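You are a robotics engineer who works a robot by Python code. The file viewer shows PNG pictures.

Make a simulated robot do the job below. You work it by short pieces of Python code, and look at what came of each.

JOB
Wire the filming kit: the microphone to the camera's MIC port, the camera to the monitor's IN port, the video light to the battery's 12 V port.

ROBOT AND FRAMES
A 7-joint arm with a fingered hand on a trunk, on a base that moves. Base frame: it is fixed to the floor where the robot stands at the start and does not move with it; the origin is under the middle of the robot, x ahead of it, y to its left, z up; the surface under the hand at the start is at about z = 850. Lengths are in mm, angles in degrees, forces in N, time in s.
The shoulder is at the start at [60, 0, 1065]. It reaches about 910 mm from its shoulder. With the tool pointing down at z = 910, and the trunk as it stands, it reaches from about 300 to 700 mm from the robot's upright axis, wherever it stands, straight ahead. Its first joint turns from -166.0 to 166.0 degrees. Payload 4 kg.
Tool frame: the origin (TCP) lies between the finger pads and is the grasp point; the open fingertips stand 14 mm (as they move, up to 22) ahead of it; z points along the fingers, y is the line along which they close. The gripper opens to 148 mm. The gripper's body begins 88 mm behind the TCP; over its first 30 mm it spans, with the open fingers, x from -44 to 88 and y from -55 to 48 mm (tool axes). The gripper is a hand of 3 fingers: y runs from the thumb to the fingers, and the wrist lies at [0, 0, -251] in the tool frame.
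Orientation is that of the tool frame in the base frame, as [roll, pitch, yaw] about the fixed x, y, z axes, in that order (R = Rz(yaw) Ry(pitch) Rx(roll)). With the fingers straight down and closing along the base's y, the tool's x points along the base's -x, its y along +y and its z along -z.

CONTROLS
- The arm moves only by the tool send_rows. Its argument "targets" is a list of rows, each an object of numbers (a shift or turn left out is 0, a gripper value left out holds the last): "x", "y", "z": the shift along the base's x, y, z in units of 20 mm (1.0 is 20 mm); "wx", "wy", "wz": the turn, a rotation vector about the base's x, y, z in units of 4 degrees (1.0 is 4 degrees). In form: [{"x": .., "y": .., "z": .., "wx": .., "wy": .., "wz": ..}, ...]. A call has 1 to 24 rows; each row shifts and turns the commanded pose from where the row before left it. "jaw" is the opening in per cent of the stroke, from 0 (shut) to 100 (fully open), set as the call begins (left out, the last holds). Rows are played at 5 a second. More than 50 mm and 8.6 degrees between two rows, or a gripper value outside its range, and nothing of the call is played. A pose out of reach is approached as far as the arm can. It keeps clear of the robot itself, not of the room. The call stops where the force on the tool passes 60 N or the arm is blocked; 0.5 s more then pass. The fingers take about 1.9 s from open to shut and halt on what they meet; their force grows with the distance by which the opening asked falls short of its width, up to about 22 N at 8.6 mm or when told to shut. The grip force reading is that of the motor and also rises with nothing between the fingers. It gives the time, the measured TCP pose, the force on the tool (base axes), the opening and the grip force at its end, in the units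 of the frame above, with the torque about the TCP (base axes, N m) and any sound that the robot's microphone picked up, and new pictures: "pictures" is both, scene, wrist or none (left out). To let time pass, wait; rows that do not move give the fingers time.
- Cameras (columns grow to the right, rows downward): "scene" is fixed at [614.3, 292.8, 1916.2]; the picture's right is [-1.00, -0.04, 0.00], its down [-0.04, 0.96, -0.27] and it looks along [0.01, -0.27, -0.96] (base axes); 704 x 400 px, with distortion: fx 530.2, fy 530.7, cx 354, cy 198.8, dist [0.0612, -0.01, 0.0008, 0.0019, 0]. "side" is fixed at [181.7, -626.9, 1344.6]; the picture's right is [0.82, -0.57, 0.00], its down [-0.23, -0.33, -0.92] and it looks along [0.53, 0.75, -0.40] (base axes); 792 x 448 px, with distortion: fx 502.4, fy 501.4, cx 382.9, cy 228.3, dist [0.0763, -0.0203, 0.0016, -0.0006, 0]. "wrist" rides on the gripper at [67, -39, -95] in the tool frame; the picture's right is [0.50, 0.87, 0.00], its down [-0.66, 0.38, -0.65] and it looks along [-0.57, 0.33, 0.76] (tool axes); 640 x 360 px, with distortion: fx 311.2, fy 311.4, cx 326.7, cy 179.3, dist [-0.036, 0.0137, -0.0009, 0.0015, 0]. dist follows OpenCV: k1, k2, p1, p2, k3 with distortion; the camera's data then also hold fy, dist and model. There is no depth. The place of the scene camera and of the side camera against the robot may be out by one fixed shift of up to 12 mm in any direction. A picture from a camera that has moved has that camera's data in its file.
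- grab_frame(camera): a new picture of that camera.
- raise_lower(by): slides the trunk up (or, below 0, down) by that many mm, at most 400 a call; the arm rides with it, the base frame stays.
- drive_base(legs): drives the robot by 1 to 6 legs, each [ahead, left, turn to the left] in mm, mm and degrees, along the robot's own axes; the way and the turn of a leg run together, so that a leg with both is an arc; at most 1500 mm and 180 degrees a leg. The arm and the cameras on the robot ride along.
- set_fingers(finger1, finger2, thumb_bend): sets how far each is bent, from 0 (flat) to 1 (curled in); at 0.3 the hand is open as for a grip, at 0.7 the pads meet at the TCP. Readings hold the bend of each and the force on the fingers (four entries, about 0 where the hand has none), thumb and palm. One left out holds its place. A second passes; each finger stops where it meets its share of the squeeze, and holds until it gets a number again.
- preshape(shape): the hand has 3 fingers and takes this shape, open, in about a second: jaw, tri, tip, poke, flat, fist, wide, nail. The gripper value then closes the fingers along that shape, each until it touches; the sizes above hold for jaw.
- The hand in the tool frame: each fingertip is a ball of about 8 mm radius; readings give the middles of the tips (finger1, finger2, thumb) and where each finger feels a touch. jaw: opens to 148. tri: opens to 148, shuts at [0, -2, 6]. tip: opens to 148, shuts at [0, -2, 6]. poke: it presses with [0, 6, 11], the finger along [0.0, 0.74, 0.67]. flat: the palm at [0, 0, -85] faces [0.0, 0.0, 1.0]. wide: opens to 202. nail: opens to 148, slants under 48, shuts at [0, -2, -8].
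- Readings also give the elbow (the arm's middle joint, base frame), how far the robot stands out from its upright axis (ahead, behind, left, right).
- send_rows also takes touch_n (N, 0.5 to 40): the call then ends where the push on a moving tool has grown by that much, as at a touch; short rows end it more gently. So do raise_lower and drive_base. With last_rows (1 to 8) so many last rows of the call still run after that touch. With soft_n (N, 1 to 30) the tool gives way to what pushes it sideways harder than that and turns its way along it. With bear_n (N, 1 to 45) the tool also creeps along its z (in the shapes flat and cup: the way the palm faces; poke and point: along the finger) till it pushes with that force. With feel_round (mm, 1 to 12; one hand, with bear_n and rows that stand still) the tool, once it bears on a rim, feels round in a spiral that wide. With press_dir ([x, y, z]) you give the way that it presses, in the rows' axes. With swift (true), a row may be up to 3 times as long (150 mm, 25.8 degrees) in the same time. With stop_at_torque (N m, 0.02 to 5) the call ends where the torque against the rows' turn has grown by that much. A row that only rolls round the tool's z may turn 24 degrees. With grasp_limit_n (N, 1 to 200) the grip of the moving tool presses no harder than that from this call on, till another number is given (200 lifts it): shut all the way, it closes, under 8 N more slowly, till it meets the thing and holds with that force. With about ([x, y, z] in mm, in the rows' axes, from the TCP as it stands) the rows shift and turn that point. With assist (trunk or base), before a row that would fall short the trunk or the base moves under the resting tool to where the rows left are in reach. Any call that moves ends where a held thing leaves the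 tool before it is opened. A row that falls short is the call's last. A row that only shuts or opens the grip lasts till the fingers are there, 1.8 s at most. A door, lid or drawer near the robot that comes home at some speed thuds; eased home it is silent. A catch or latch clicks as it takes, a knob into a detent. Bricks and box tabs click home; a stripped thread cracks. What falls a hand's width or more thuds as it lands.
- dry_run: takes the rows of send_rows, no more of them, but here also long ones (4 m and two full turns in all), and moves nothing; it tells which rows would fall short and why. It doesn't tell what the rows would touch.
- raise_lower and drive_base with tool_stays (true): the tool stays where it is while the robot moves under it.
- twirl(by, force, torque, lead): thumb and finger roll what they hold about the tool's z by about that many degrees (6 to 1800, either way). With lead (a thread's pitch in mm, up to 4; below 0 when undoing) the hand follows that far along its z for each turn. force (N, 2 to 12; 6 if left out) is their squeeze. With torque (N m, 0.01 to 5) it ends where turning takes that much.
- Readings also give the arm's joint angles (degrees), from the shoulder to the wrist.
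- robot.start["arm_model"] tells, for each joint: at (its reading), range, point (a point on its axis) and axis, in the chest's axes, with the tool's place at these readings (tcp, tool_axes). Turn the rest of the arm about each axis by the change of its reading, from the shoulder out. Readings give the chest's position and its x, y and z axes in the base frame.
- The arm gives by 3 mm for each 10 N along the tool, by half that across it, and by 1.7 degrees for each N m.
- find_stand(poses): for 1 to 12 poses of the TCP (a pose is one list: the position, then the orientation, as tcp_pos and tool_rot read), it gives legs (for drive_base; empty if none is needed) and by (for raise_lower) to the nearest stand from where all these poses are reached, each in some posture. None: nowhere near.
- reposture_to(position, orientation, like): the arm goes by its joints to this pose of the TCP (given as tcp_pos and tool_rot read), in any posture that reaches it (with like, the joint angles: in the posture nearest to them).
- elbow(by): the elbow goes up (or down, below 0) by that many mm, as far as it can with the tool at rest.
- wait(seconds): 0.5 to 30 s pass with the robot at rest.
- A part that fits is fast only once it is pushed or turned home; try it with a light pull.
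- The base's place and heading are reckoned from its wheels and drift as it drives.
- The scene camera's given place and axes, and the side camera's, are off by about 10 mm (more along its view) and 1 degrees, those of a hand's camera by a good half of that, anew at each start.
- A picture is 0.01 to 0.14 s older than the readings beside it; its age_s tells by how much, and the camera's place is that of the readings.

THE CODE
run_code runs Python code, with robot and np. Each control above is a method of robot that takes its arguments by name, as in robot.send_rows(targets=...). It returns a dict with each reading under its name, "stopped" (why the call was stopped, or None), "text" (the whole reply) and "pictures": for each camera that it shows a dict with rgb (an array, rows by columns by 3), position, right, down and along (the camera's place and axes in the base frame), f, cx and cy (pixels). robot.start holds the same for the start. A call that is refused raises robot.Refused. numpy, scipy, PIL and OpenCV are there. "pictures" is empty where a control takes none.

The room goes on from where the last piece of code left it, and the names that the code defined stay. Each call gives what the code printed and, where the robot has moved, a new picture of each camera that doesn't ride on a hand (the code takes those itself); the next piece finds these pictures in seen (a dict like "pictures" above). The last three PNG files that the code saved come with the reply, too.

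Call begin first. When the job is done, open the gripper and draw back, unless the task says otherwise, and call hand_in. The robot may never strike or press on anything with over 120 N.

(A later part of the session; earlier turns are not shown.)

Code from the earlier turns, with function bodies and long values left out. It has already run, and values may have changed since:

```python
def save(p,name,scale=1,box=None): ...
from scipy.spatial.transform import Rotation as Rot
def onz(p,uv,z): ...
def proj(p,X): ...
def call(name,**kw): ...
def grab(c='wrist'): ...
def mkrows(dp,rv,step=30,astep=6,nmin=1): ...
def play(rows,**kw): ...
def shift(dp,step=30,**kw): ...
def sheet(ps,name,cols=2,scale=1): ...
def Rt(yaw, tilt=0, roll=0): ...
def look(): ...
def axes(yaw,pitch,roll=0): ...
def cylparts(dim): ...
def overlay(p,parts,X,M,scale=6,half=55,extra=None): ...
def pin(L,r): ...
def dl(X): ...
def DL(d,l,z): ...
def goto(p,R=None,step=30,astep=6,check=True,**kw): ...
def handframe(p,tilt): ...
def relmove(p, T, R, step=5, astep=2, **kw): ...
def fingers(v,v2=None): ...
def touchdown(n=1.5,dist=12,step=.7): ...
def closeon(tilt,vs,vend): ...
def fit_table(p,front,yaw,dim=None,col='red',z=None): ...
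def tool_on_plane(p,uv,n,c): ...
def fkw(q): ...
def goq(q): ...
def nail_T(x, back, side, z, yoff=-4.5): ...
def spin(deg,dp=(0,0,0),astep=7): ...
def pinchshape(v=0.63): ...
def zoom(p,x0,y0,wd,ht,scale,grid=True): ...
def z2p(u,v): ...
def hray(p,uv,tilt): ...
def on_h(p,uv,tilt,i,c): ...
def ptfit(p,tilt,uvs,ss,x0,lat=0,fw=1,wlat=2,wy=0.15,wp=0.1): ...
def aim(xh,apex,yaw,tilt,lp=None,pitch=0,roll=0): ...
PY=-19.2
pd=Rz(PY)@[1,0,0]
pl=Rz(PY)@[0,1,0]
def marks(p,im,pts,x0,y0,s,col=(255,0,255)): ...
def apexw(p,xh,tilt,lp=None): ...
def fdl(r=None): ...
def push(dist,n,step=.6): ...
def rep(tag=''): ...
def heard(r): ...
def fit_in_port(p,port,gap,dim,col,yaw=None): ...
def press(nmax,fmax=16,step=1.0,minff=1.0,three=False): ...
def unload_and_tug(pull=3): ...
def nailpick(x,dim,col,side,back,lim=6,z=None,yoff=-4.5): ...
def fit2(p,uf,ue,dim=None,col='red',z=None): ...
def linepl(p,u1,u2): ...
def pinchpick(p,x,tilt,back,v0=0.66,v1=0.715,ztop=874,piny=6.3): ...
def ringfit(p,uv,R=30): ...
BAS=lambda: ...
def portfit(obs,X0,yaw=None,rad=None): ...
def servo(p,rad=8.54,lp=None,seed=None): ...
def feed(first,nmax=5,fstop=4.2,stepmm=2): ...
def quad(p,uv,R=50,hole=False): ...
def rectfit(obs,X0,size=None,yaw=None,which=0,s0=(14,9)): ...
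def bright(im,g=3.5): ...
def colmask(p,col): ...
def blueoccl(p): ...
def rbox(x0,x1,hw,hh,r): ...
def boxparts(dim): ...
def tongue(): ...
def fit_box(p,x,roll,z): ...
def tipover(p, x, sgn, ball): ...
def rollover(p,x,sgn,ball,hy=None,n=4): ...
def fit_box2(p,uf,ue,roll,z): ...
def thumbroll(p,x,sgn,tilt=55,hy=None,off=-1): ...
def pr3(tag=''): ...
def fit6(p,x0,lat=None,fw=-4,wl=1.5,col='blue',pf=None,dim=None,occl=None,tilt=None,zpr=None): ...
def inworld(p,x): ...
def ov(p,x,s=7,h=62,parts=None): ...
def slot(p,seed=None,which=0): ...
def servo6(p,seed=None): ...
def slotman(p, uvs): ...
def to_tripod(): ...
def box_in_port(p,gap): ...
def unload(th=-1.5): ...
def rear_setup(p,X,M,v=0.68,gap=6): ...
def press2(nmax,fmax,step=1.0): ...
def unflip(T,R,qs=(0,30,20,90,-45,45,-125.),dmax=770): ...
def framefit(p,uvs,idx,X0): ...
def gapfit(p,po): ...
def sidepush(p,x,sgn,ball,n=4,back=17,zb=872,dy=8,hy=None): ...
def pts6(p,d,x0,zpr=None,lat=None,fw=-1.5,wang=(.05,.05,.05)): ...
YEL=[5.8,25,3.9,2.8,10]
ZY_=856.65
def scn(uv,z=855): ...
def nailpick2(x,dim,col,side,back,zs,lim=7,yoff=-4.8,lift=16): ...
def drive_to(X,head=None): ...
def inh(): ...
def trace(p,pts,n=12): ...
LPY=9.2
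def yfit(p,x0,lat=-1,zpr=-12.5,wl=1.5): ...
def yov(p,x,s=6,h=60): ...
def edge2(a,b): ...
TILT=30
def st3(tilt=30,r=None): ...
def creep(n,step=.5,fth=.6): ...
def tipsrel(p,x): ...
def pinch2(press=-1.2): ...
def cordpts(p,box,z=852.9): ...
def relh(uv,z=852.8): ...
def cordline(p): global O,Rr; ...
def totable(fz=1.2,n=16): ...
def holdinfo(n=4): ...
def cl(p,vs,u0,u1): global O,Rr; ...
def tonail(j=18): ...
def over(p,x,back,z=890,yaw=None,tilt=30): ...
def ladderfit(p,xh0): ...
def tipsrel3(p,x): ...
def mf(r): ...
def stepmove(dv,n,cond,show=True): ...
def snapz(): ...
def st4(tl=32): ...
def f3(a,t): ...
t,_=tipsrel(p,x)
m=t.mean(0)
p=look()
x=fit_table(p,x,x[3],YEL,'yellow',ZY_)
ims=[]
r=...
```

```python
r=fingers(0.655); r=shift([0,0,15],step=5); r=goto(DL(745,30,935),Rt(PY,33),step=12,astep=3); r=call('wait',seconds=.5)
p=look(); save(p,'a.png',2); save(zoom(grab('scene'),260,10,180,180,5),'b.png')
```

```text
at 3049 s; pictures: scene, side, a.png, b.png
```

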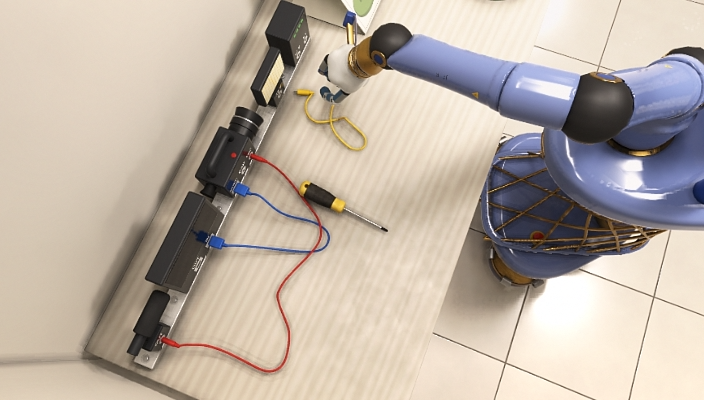

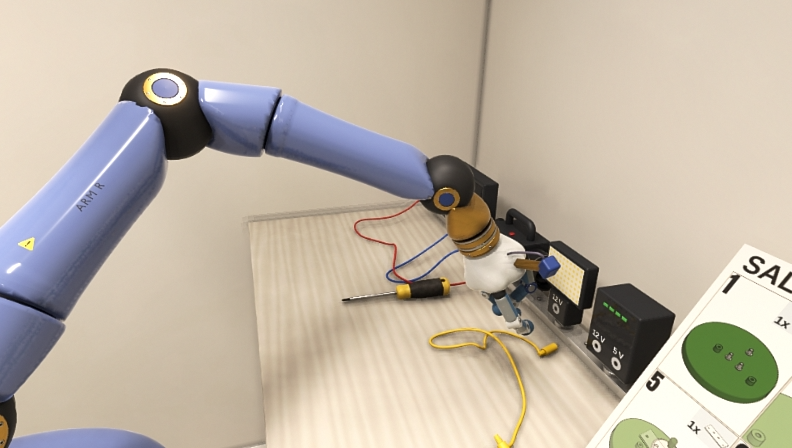

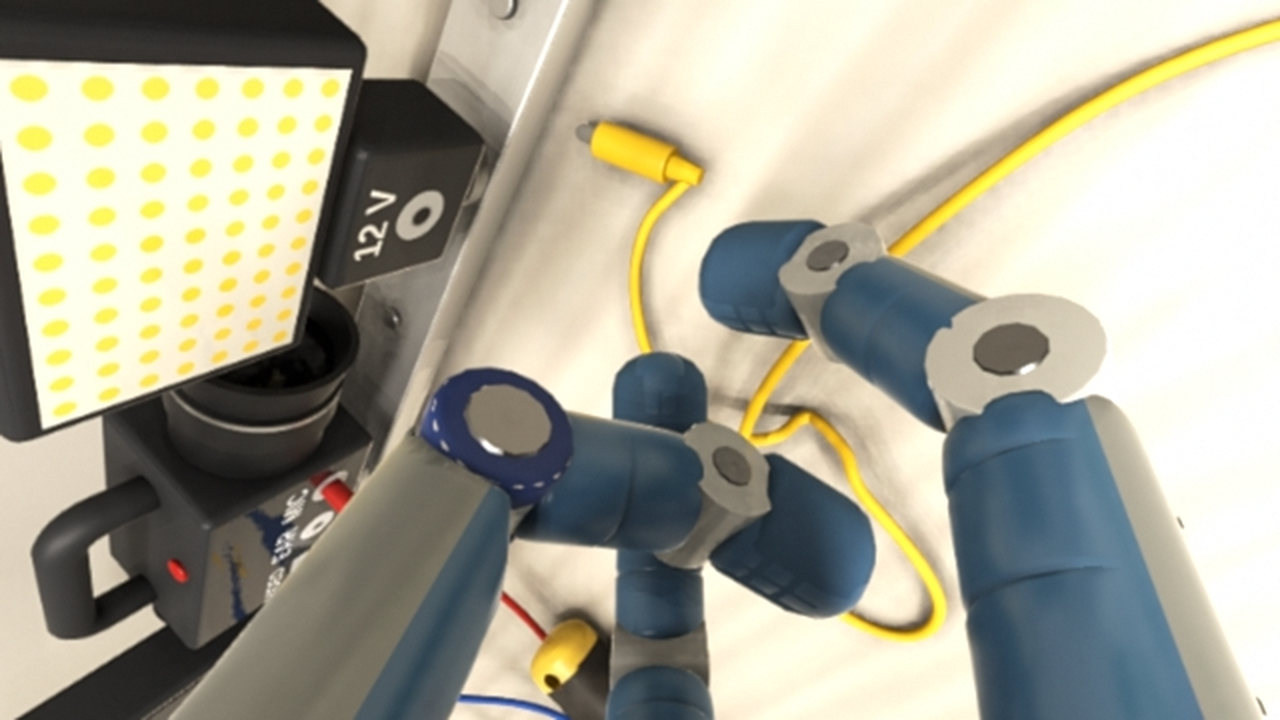

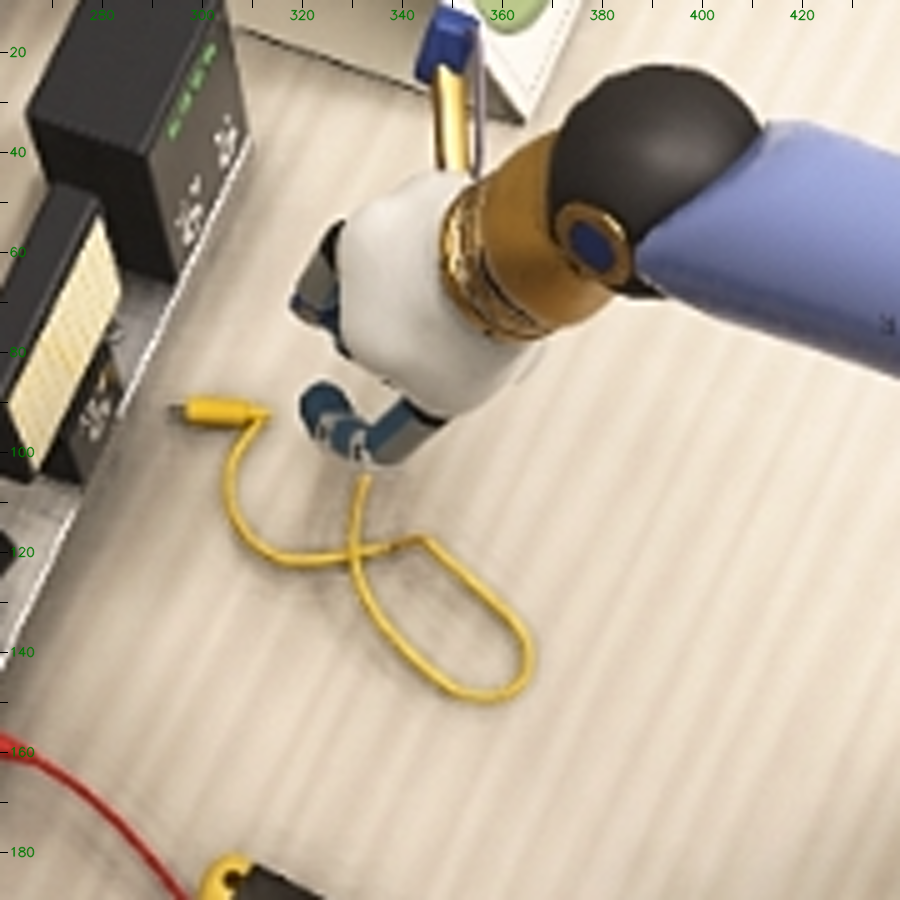

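```python
for uv in [(297,92),(313,93),(305,108),(330,120),(343,118),(365,142),(357,149),(353,138),(399,55)]: print(uv,scn(uv))
r=fingers(0.70); r=goto(DL(665,110,905),Rt(PY,10),step=12,astep=3); r=call('wait',seconds=.5); p=look(); save(p,'a.png',2); print(r['fingertips'])
```

```text
(297, 92) [797.   28.8]
(313, 93) [763.5  17.9]
(305, 108) [765.7  57.3]
(330, 120) [704.4  63.1]
(343, 118) [680.1  48.3]
(365, 142) [615.5  82.2]
(357, 149) [625.5 103.4]
(353, 138) [642.7  83.3]
(399, 55) [ 621.  -138.7]
[[6.9, 4.0, 5.0], [-8.1, 4.5, 6.5], [0.1, 27.5, -39.9]]
at 3053 s; pictures: scene, side, a.png
```

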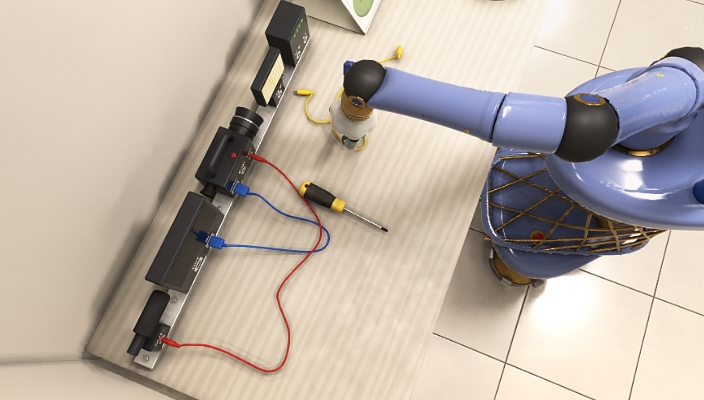

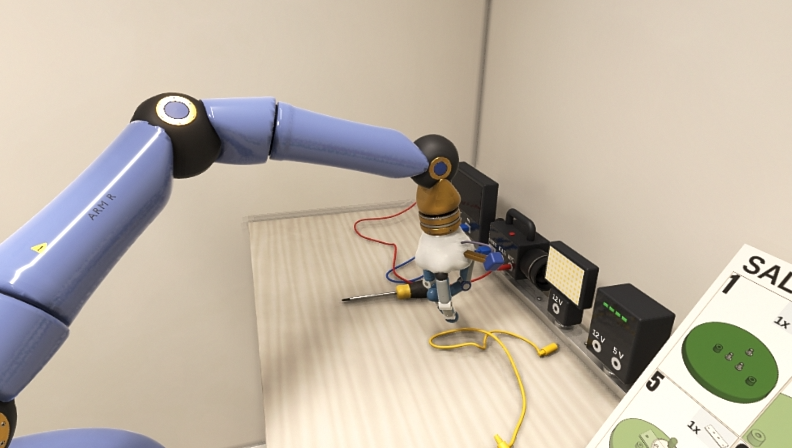

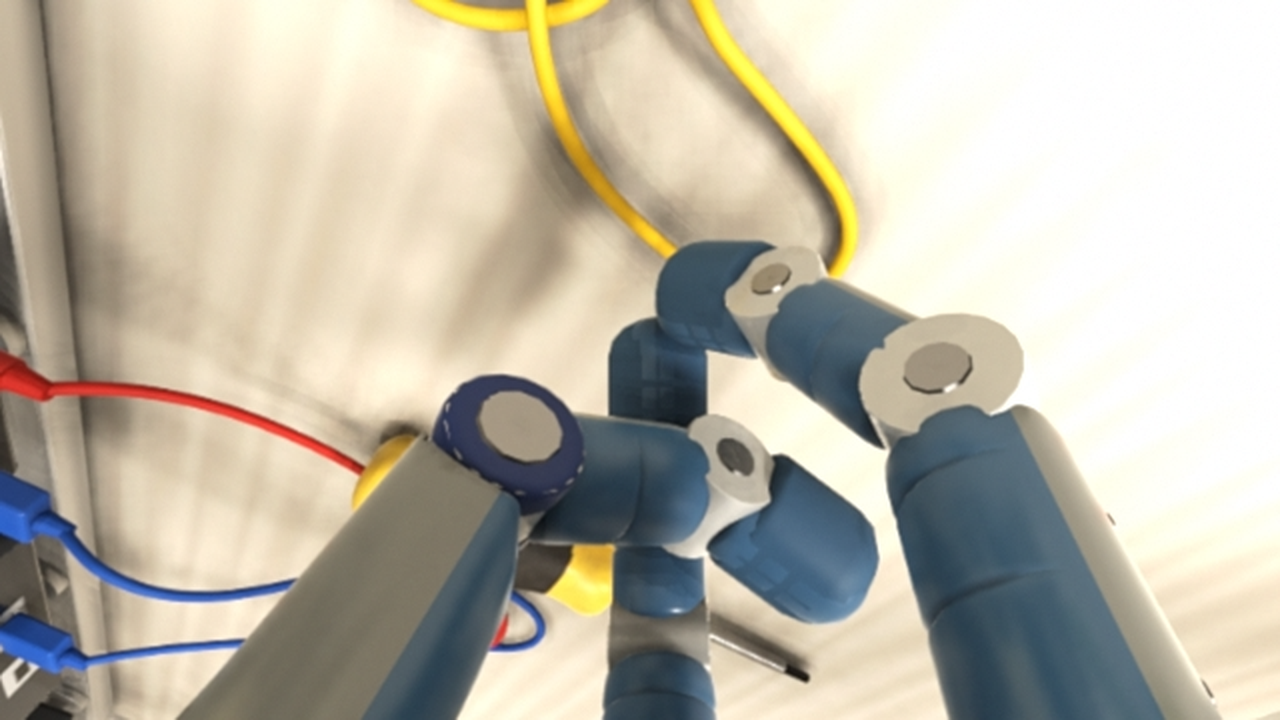

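```python
for uv in [(269,10),(292,78),(330,120),(424,115),(400,70),(355,10),(365,85)]: print(uv,dl(onz(p,uv,853)))
C=onz(p,(362,80),853); T=C-Rt(PY,10)@np.array([0,4.2,5.7]); T[2]=873
r=relmove(p,T,Rt(PY,10),step=6); r=call('wait',seconds=.5); q=look(); save(q,'a.png',1.5)
```

```text
(269, 10) [720.3  84.1 853. ]
(292, 78) [697.9 105.4 853. ]
(330, 120) [670.9 114.  853. ]
(424, 115) [633.8  85.1 853. ]
(400, 70) [656.9  74.2 853. ]
(355, 10) [687.9  64.4 853. ]
(365, 85) [666.2  88.7 853. ]
at 3056 s; pictures: scene, side, a.png
```

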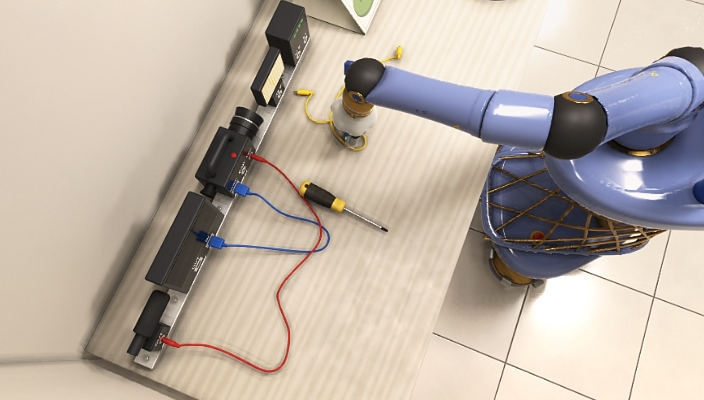

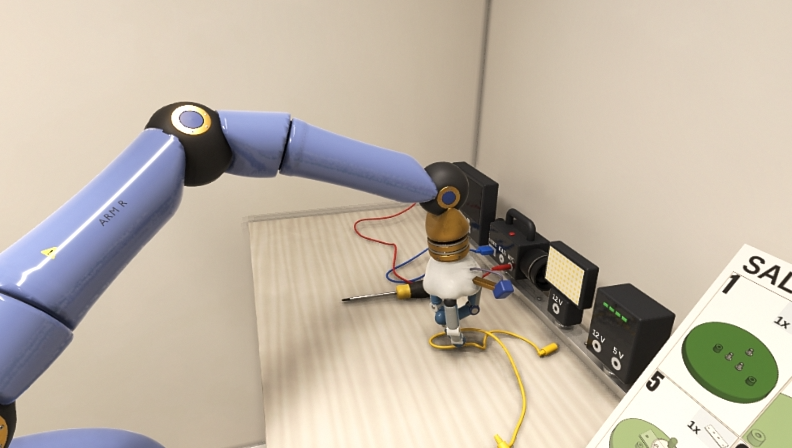

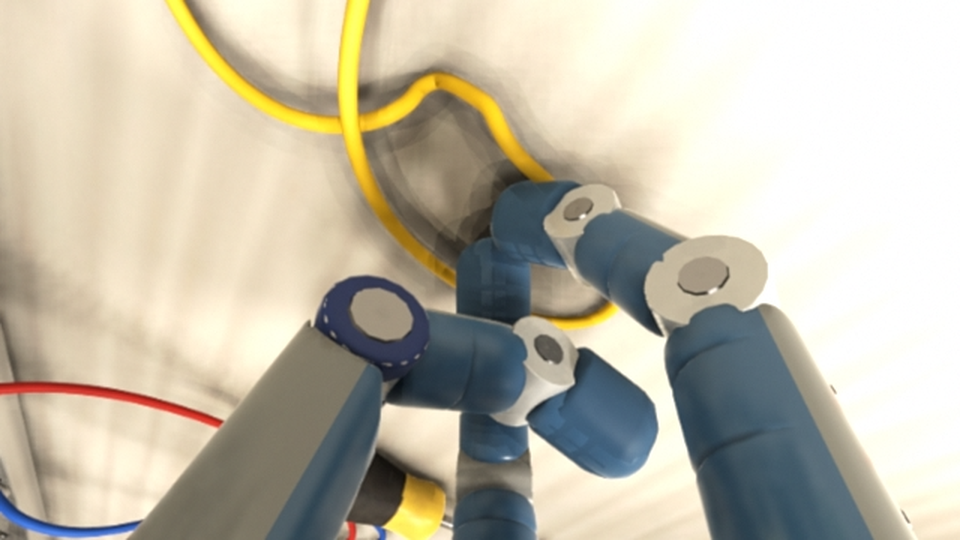

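```python
r=shift([0,0,-4],step=2); r=totable(.4); r=shift([0,0,.3],step=1)
r=play(mkrows(-100*pd-10*pl,[0,0,0],5)); r=call('wait',seconds=.5); st3(10); save(zoom(grab('scene'),260,10,180,180,5),'b.png'); save(look(),'a.png',1.5)
```

```text
z 865.3 F [0.0, -0.18, 2.71] ff [3.5, 3.6] sep 13.7 tips [-1.  -6.9 -6.3] [ 0.2  6.7 -7.2] touch-tip [ 0.8  5.9 -6.9] [ 0.8 -4.9 -6.2] -  
STOPPED stopped in row 1: the held thing left the tool; the commanded pose is now the measured one
z 866.5 F [0.01, -0.31, 0.48] ff [0.0, 0.0] sep 13.6 tips [-3.3 -6.9 -7.1] [-2.3  6.7 -6.8]
at 3068 s; pictures: scene, side, b.png, a.png
```

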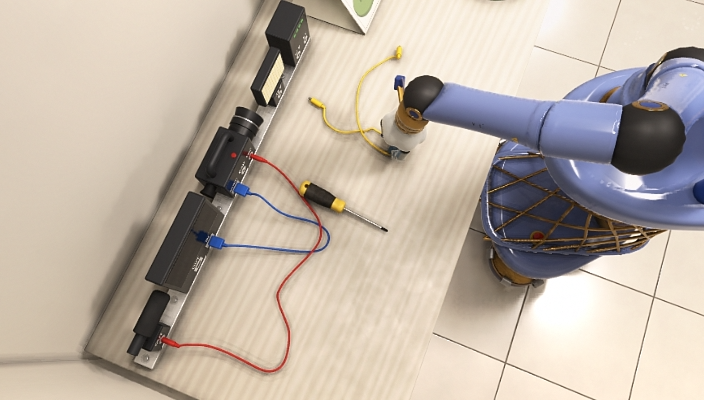

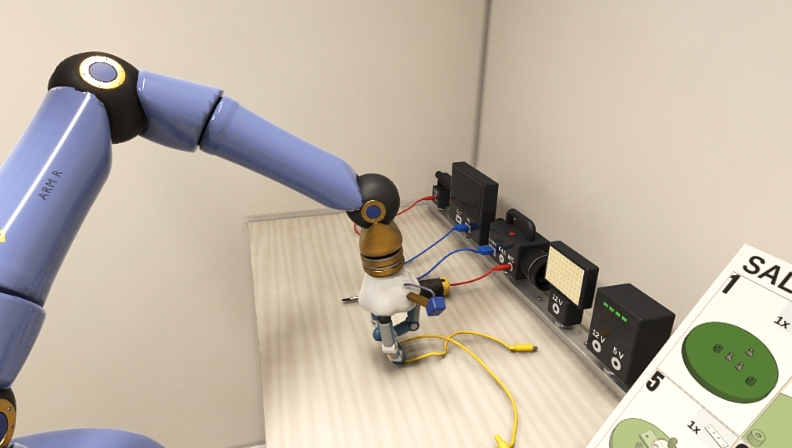

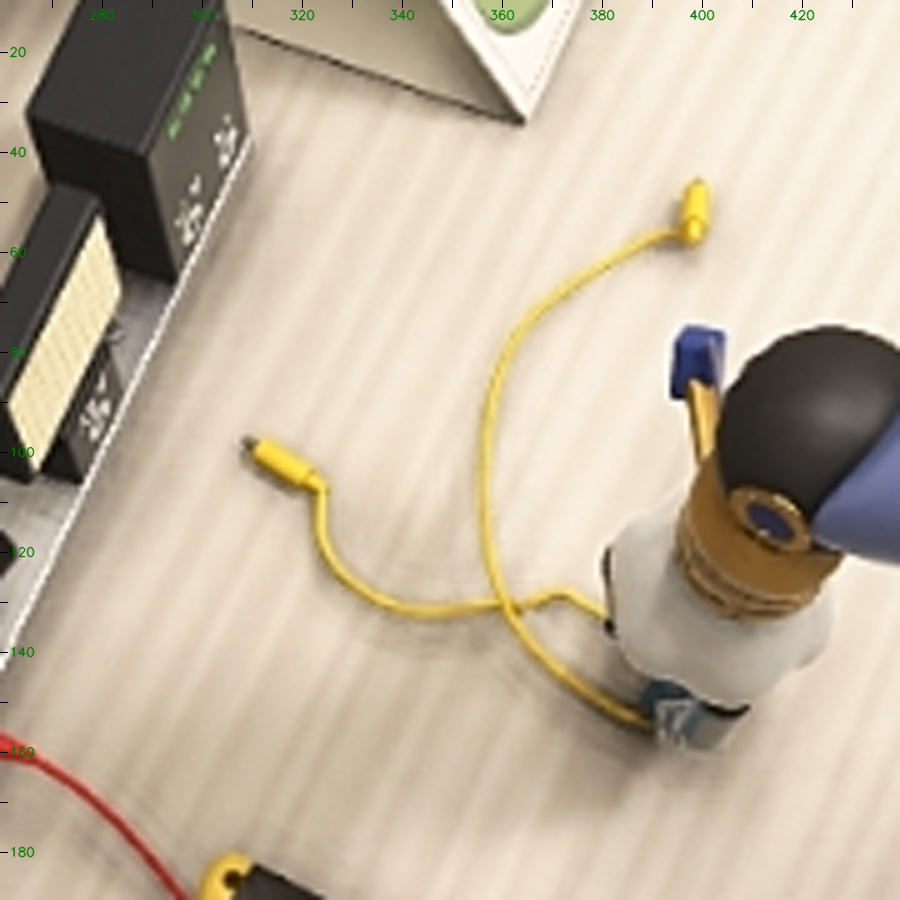

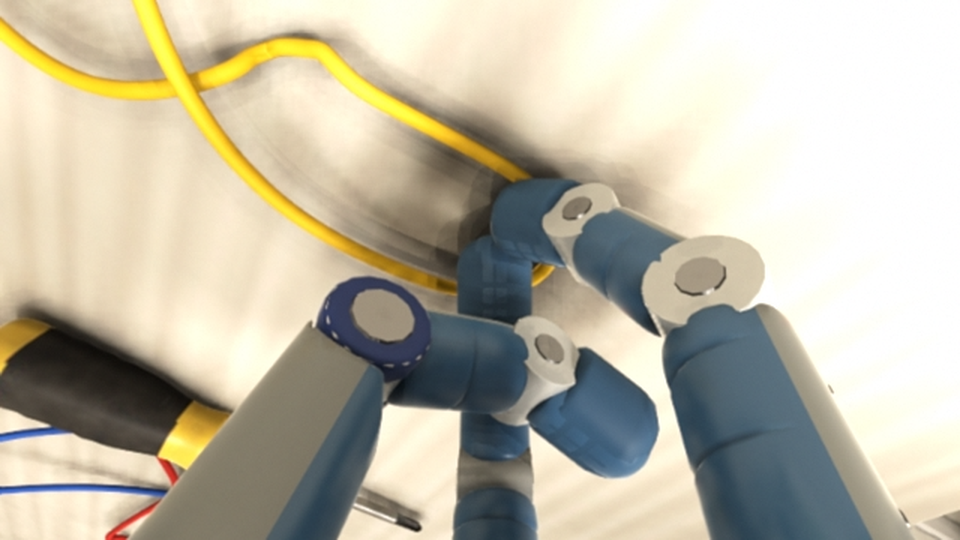

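```python
r=shift(8*pd+[0,0,1],step=3); r=shift([0,0,45],step=6); r=fingers(0.64); r=goto(DL(755,42,905),Rt(PY-8,33),step=14,astep=3); r=call('wait',seconds=.5)
p=look(); save(p,'a.png',2)
m=colmask(p,'yellow'); print(proj(p,DL(785,42,ZY_)))
x=fit_table(p,DL(785,42,ZY_),PY-8,YEL,'yellow',ZY_); print(x,dl(x[:3]),x[3]-PY); save(overlay(p,cylparts(YEL)+pin(LPY,2.75),x[:3],axes(*x[3:5]),6,70),'b.png')
```

```text
[[322.7 112.8]]
[ 745.6 -217.2  856.7  -31.5   -0.3] [775.4  44.1 856.7] -12.303800417835411
at 3076 s; pictures: scene, side, a.png, b.png
```

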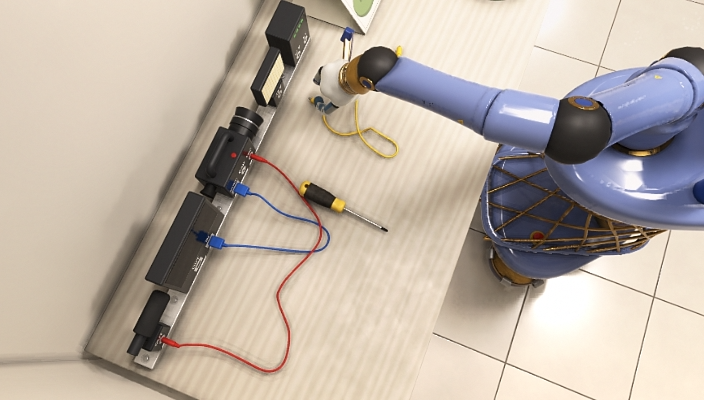

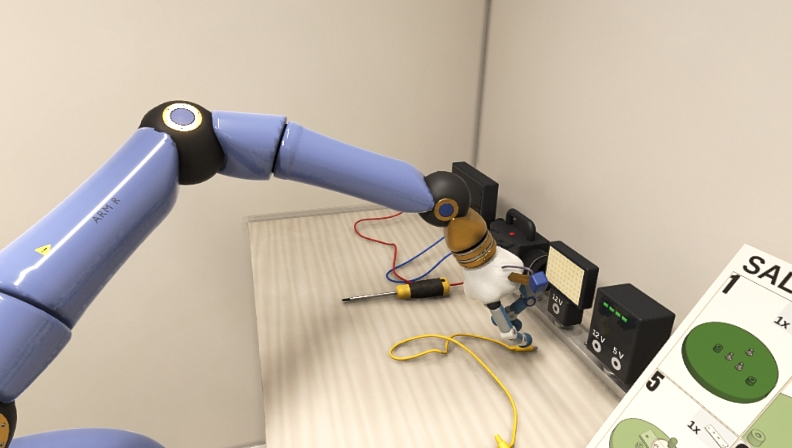

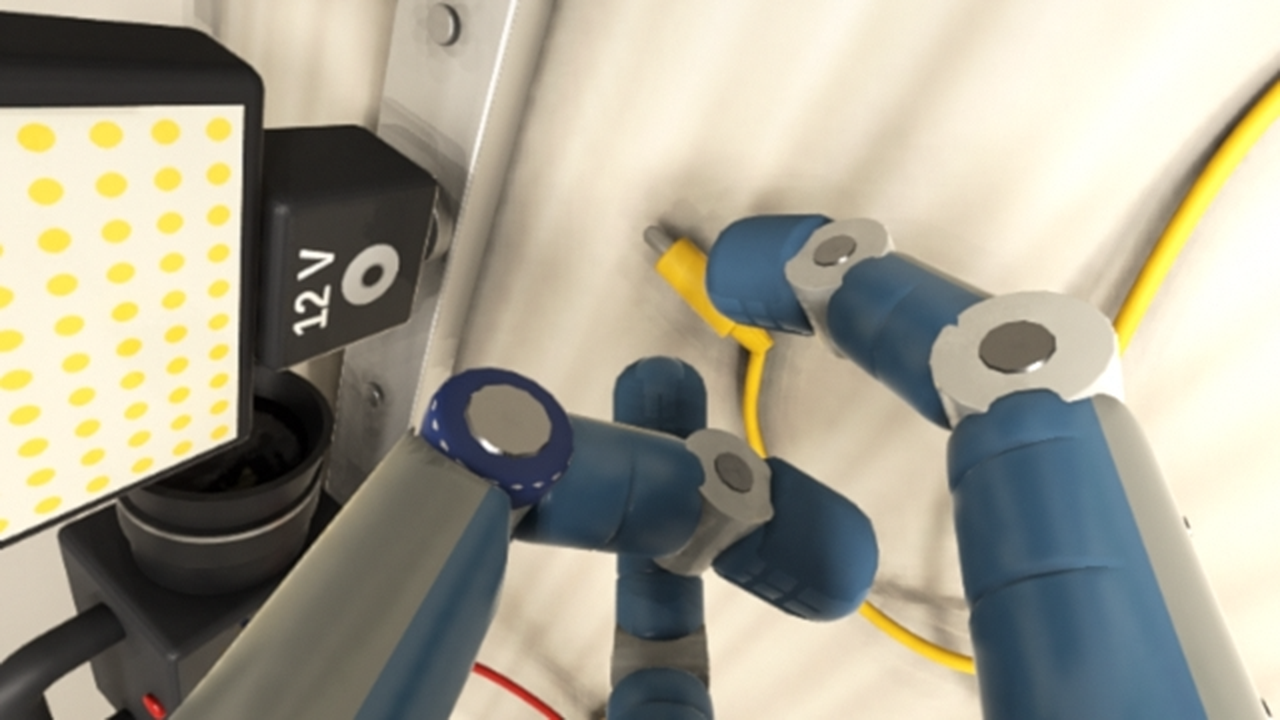

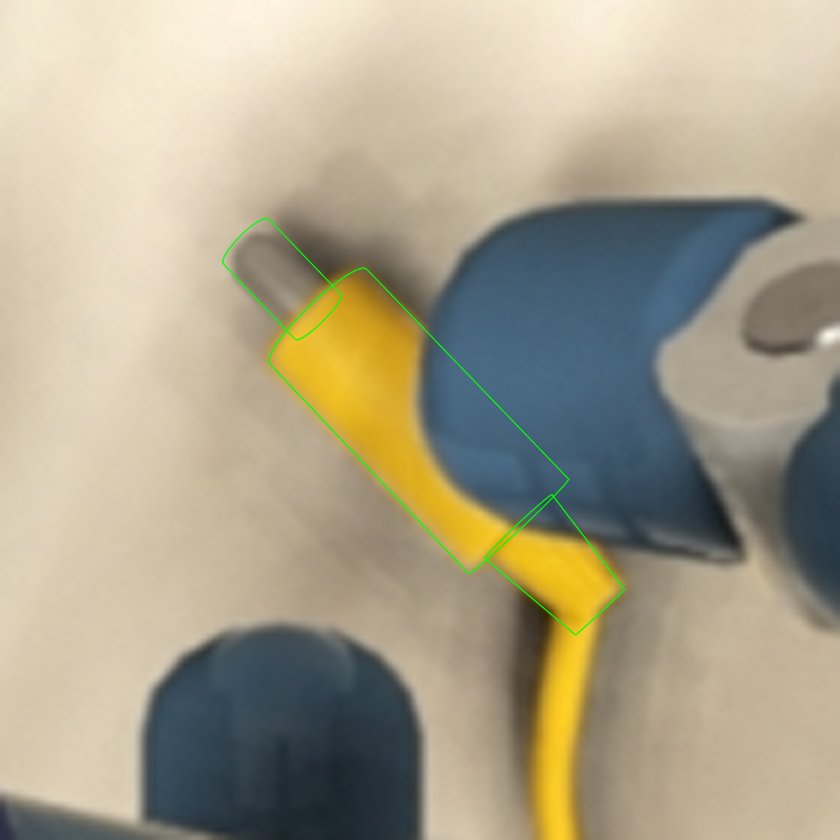

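```python
r=fingers(0.664); p=look(); p,x=over(p,x,16,878,tilt=33)
t,_=tipsrel(p,x); m=t.mean(0); r=shift(axes(x[3],0)@np.array([-16-m[0],-m[1],-(m[2]-5.0)]),step=2); r=totable(.45); st3(33)
p=look(); x=fit_table(p,x,x[3],YEL,'yellow',ZY_); print(x,dl(x[:3])); print(tipsrel(p,x)[0])
ims=[]; snapz(); r=fingers(0.680); st3(33); snapz()
r=call('send_rows',targets=mkrows([0,0,8],[0,0,0],2)+[{}]*2); st3(33); snapz(); sheet(ims,'a.png',3)
```

```text
plug [ 745.9 -216.9  856.8  -30.8   -0.6] [775.5  44.5 856.8] tips [[-15.1, -12.6, 12.7], [-16.2, 13.6, 11.9]]
z 868.9 F [-0.17, 0.05, 0.56] ff [0.1, 0.0] sep 25.7 tips [ -2.6 -12.8  -8.7] [-2.8 12.9 -7.7]  
z 868.9 F [-0.17, 0.05, 0.56] ff [0.1, 0.0] sep 25.7 tips [ -2.2 -12.8  -8.8] [-2.4 12.9 -7.9]  
[ 745.6 -217.9  856.9  -29.5   -1.8] [775.6  43.5 856.9]
[[-15.9 -11.2   3.5]
 [-15.2  14.5   4.6]]
z 868.9 F [-0.13, 0.54, 0.52] ff [4.4, 4.7] sep 21.9 tips [ -1.4 -10.2  -7.6] [-1.1 11.6 -9. ] touch-tip [ 0.3  5.6 -1.6] [-0.6 -5.6 -2.7] -  
z 876.9 F [-0.07, 0.1, 0.1] ff [4.3, 4.5] sep 20.8 tips [ -1.4 -10.2  -7.6] [-1.6 10.5 -9.4] touch-tip [ 0.2  5.7 -2.5] [ 0.3 -4.8 -1.7] -
at 3088 s; pictures: scene, side, a.png
```

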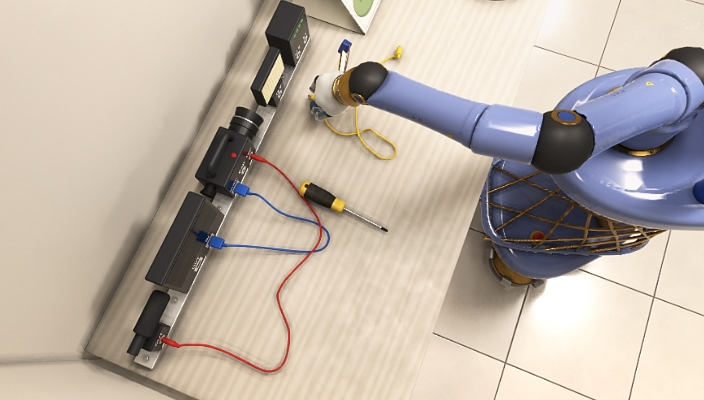

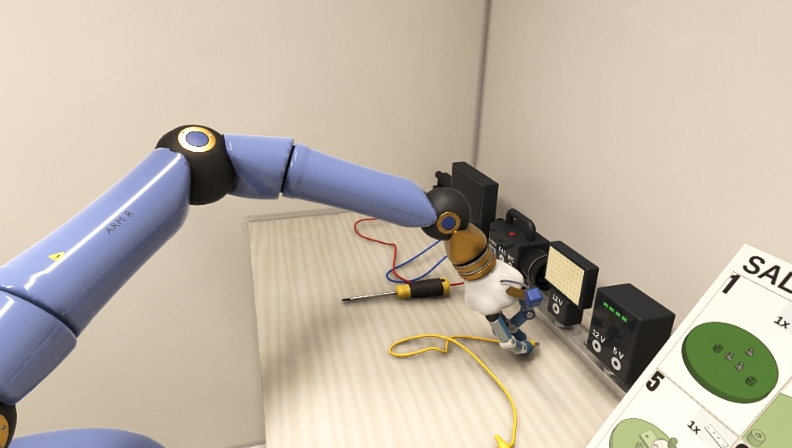

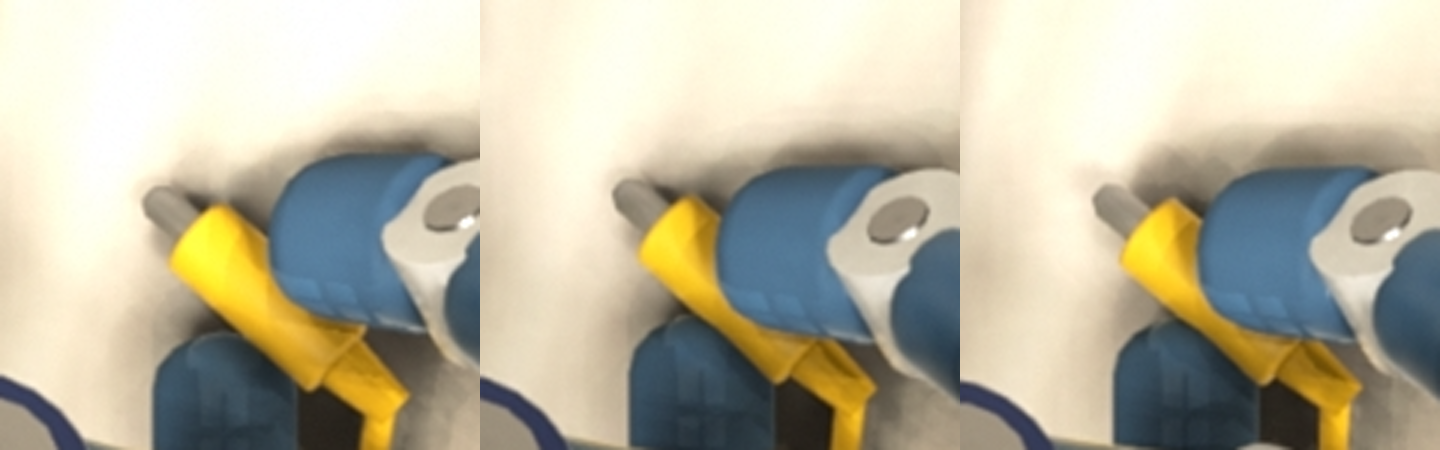

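```python
p=look(); O,Rr=handframe(p,TILT)
xh=yfit(p,np.array([15,0,-12.,0,-3]),lat=0,zpr=-12.5); print('xh',xh); X,M,e=inworld(p,xh); print(dl(X),e)
ims=[yov(p,xh,4)]
# ladder pose, 6 mm high
yawL=PY+xh[3]*0; T,R=aim(xh,DL(826,26,874),PY,TILT,lp=1e-6,pitch=23); print(dl(T),Rot.from_matrix(R).as_euler('xyz',degrees=True))
r=relmove(p,T,R,step=5,astep=2); r=call('wait',seconds=.5); st3(56); p=look(); xh=yfit(p,xh,lat=0); print('xh',xh); X,M,e=inworld(p,xh); print(dl(X),e); ims.append(yov(p,xh,4)); sheet(ims,'b.png'); save(p,'a.png',1.5)
```

```text
xh [ 14.   -0.  -13.9   4.7  -7.3   0. ]
[777.6  44.2 864. ] [-26.8  -4.1  -0. ]
[807.   27.1 879. ] [-119.8    2.3 -113.2]
z 878.8 F [-0.37, 0.07, -0.52] ff [4.1, 4.3] sep 20.8 tips [  1.7 -10.2  -7.5] [ 2.2 10.5 -9.2] touch-tip [ 0.7  5.5 -3. ] [ 0.6 -5.4 -2.7] -  
xh [ 13.4  -0.6 -13.1   4.9  -7.    0. ]
[823.   25.4 873.6] [-18.9  22.8   0. ]
at 3091 s; pictures: scene, side, b.png, a.png
```

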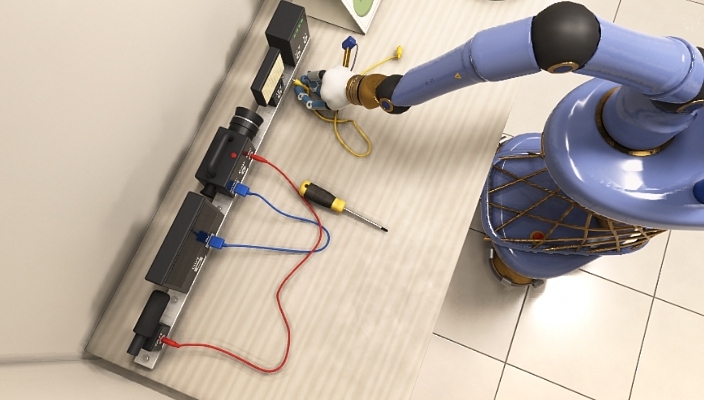

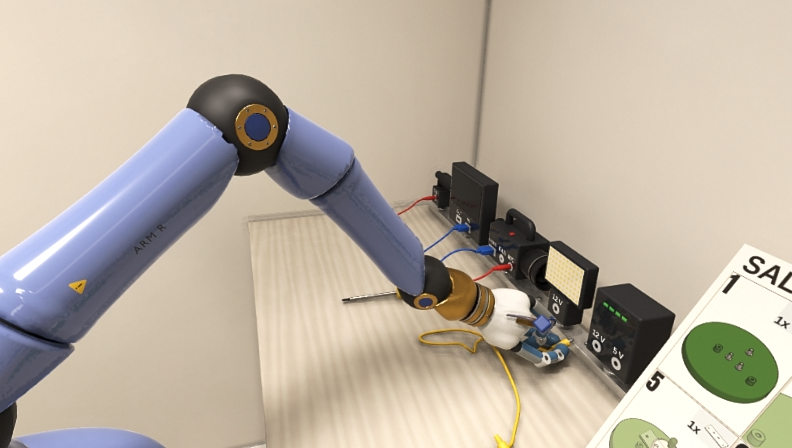

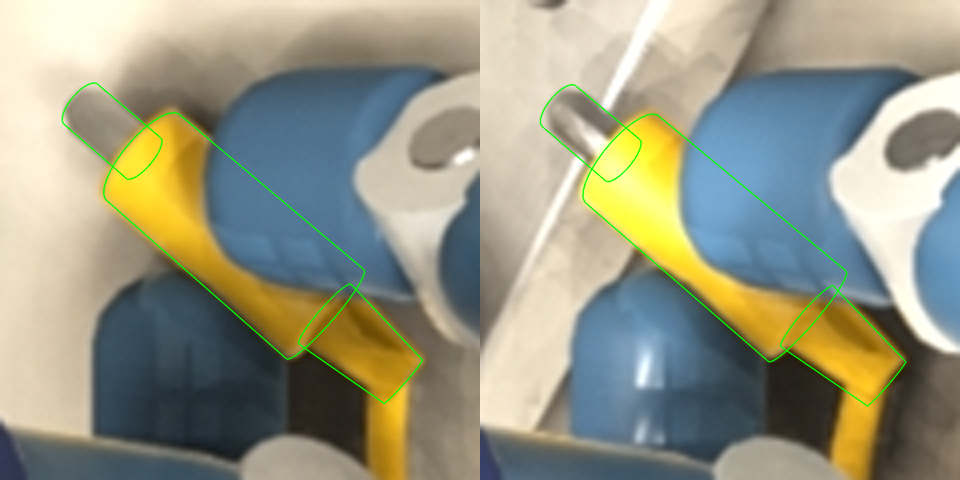

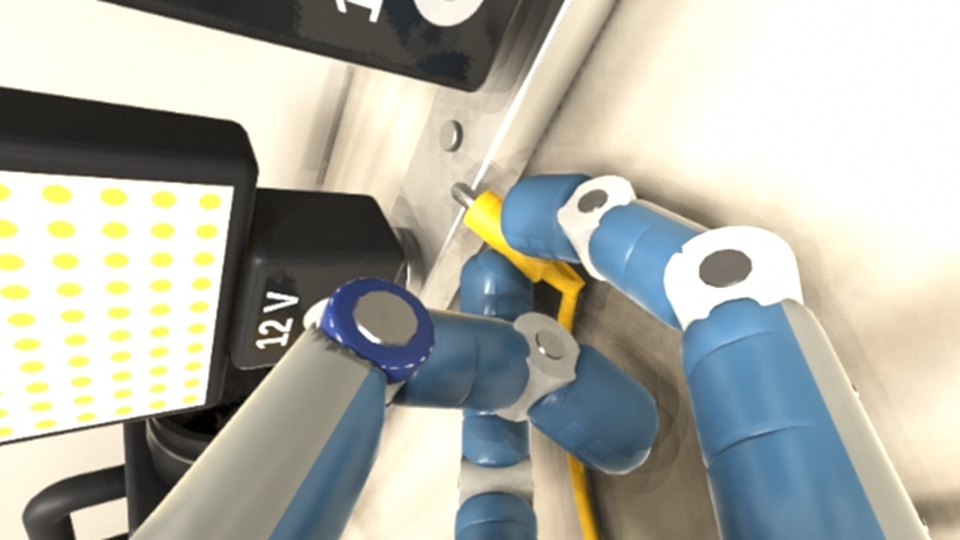

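```python
R=Rt(PY-1.5,56.5); T=p['tcpc']+8.5*pd+np.array([0,0,-1.]); r=relmove(p,T,R,step=2.5,astep=1.5); r=call('wait',seconds=.4); st3(57)
ims=[]; snapz()
for i in range(14):
    r=call('send_rows',targets=mkrows([0,0,-.9],[0,0,0],.9)+[{}]*3); F=mf(r)@BAS()
    print(i,F.round(1),end=' '); st3(33)
    if F[2]>.7 or r['stopped']: break
snapz(); p=look(); print(dl(p['tcpc'])); sheet(ims,'a.png')
```

```text
Traceback (most recent call last):
  File "code412", line 1, in <module>
    R=Rt(PY-1.5,56.5); T=p['tcpc']+8.5*pd+np.array([0,0,-1.]); r=relmove(p,T,R,step=2.5,astep=1.5); r=call('wait',seconds=.4); st3(57)
                                                                                                      ~~~~^^^^^^^^^^^^^^^^^^^
  File "code3", line 6, in call
    r=getattr(robot,name)(**kw)
Refused: 0.4 is not a number from 0.5 to 30
at 3093 s; pictures: scene, side
```

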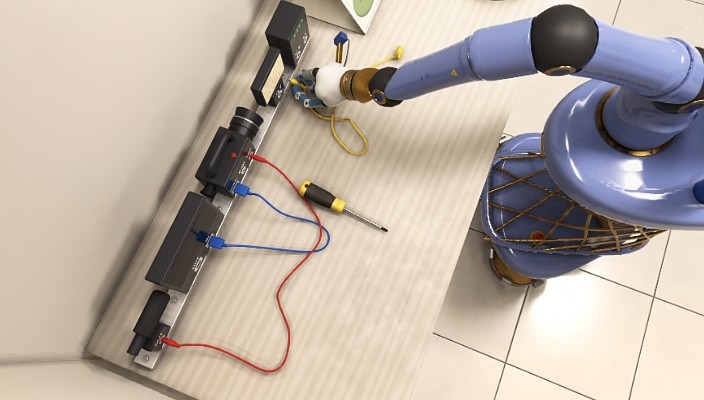

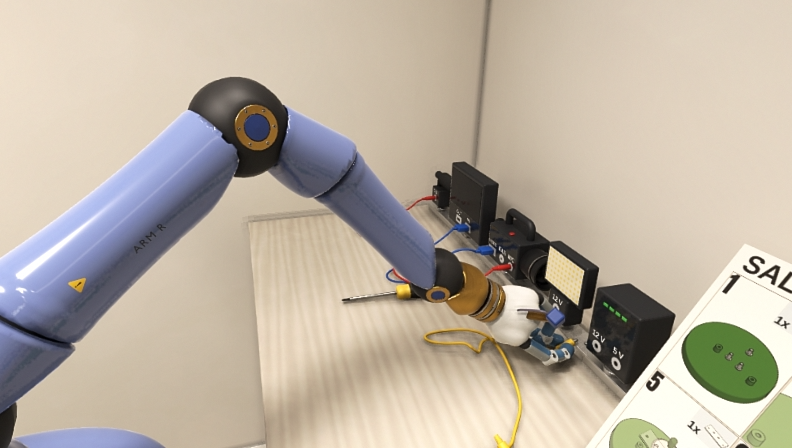

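```python
st3(33); ims=[]; snapz()
for i in range(14):
    r=call('send_rows',targets=mkrows([0,0,-.9],[0,0,0],.9)+[{}]*3); F=mf(r)@BAS()
    print(i,F.round(1),end=' '); st3(33)
    if F[2]>.7 or r['stopped']: break
snapz(); p=look(); print(dl(p['tcpc'])); sheet(ims,'a.png')
```

```text
z 877.4 F [0.7, -0.2, 0.8] ff [4.1, 4.2] sep 20.8 tips [ -1.4 -10.2  -7.6] [-1.6 10.5 -9.4] touch-tip [-0.2  4.6 -2.4] [ 0.2 -5.8 -3.1] -  
0 [ 0.   0.2 -0.3] z 877.1 F [0.1, 0.22, -0.27] ff [4.1, 4.4] sep 20.8 tips [ -1.4 -10.2  -7.6] [-1.6 10.5 -9.4] touch-tip [-0.5  5.6 -3.5] [-0.4 -5.2 -2.3] -  
1 [-0.  -0.2 -0.2] z 876.3 F [-0.1, -0.18, -0.19] ff [4.1, 4.3] sep 20.8 tips [ -1.4 -10.2  -7.6] [-1.6 10.5 -9.4] touch-tip [-1.   4.9 -3.3] [-1.2 -5.5 -2.1] -  
2 [0.  0.1 0. ] z 875.3 F [0.05, 0.05, 0.0] ff [4.1, 4.3] sep 20.8 tips [ -1.4 -10.2  -7.6] [-1.6 10.5 -9.4] touch-tip [ 0.2  5.1 -3.7] [-0.2 -6.1 -2.2] -  
3 [-0.1 -0.1  0. ] z 875.3 F [-0.15, -0.05, 0.0] ff [4.1, 4.3] sep 20.8 tips [ -1.4 -10.2  -7.6] [-1.6 10.5 -9.4] touch-tip [ 0.2  5.2 -2.5] [-0.2 -5.9 -3.1] -  
4 [ 0.  -0.1  0.1] z 874.1 F [-0.03, -0.09, 0.12] ff [4.5, 4.5] sep 20.8 tips [ -1.4 -10.2  -7.6] [-1.6 10.5 -9.4] touch-tip [-0.5  5.1 -3.2] [-0.7 -4.9 -2.6] -  
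5 [-0.2 -0.2  0.5] z 873.0 F [-0.24, -0.15, 0.53] ff [4.9, 4.6] sep 20.8 tips [ -1.4 -10.2  -7.6] [-1.6 10.5 -9.4] touch-tip [-0.2  5.8 -2.6] [ 0.2 -5.8 -2.1] -  
6 [-0.5  0.1  2. ] z 873.1 F [-0.46, 0.23, 2.03] ff [5.2, 5.0] sep 21.2 tips [ -0.5 -10.3  -6.2] [-1.8 10.6 -9.3] touch-tip [-0.7  6.  -3.1] [ 0.6 -5.7 -1.5] -  
[814.9  27.  873.7]
at 3100 s; pictures: scene, side, a.png
```

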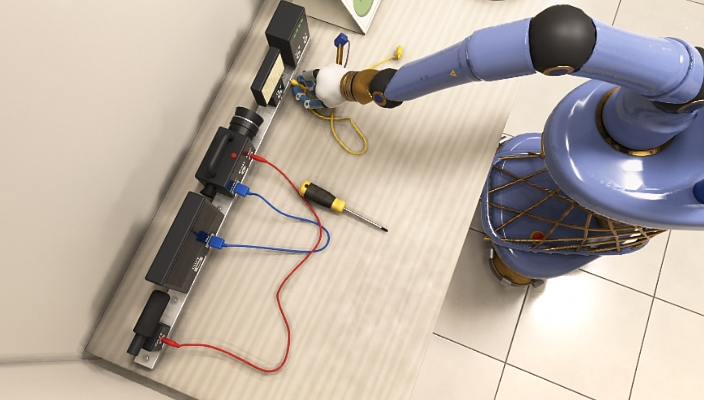

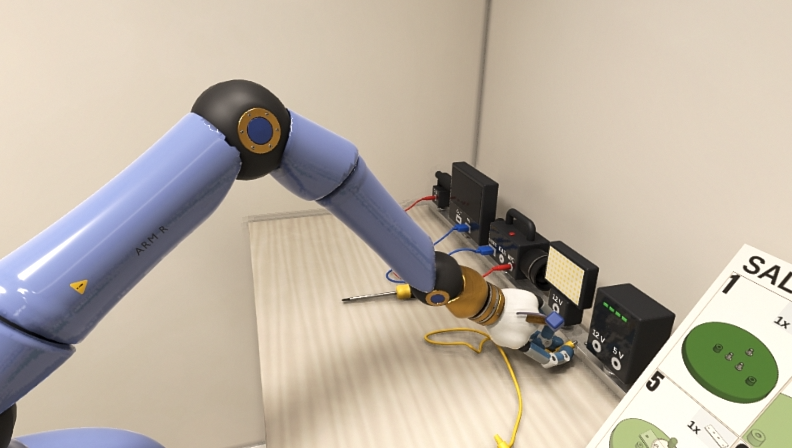

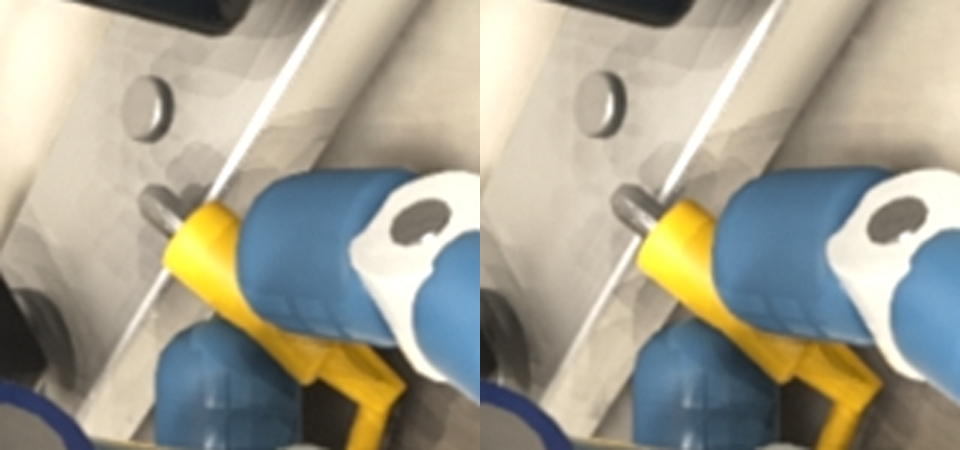

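```python
ims=[]
r=fingers(0.676); r=call('wait',seconds=.5); print(mf(r)@BAS(),end=' '); st3(33); snapz()
for i in range(5):
    r=call('send_rows',targets=mkrows(np.array([0,0,-.6])+.35*pd,[0,0,0],.7)+[{}]*3); F=mf(r)@BAS()
    print(i,F.round(1),end=' '); st3(33)
    if F[2]>3.0 or r['stopped']: break
snapz(); sheet(ims,'a.png')
```

```text
[0.3 0.1 0.4] z 871.7 F [0.32, 0.03, 0.4] ff [0.1, 0.2] sep 24.0 tips [ -2.8 -12.3  -9. ] [-3.2 11.7 -9. ]  
0 [ 0.1 -0.1  0.2] z 870.7 F [0.05, -0.14, 0.24] ff [0.6, 0.6] sep 22.4 tips [ -1.7 -10.6  -8. ] [-3.2 11.7 -9. ] touch-tip [-1.8  6.  -3.2] [ 0.6 -6.1 -3.4] -  
1 [ 0.1 -0.4  1. ] z 870.7 F [-0.05, -0.4, 0.96] ff [0.6, 0.6] sep 22.6 tips [ -1.9 -10.9  -9.7] [-2.2 11.7 -8.4] touch-tip [-1.6  5.5 -1.8] [-0.7 -6.4 -3.3] -  
2 [-0.3  0.3  0.2] z 870.2 F [-0.2, 0.36, 0.24] ff [0.6, 0.8] sep 23.1 tips [ -1.9 -10.9  -9.7] [-2.6 12.1 -8. ] touch-tip [-2.   5.9 -2.7] [-0.2 -6.1 -3.8] -  
3 [-0.3  0.2  1.4] z 870.3 F [-0.23, 0.26, 1.37] ff [0.8, 1.1] sep 22.6 tips [ -1.5 -10.5  -8.6] [-2.6 12.1 -8. ] touch-tip [-1.5  5.1 -3.2] [-0.4 -5.7 -2.4] -  
4 [-0.5  0.   2.2] z 869.9 F [-0.44, 0.17, 2.22] ff [1.2, 0.9] sep 22.6 tips [ -1.5 -10.5  -8.6] [-2.6 12.1 -8. ] touch-tip [-1.   5.  -2.5] [-0.3 -6.7 -1.9] -
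at 3106 s; pictures: scene, side, a.png
```

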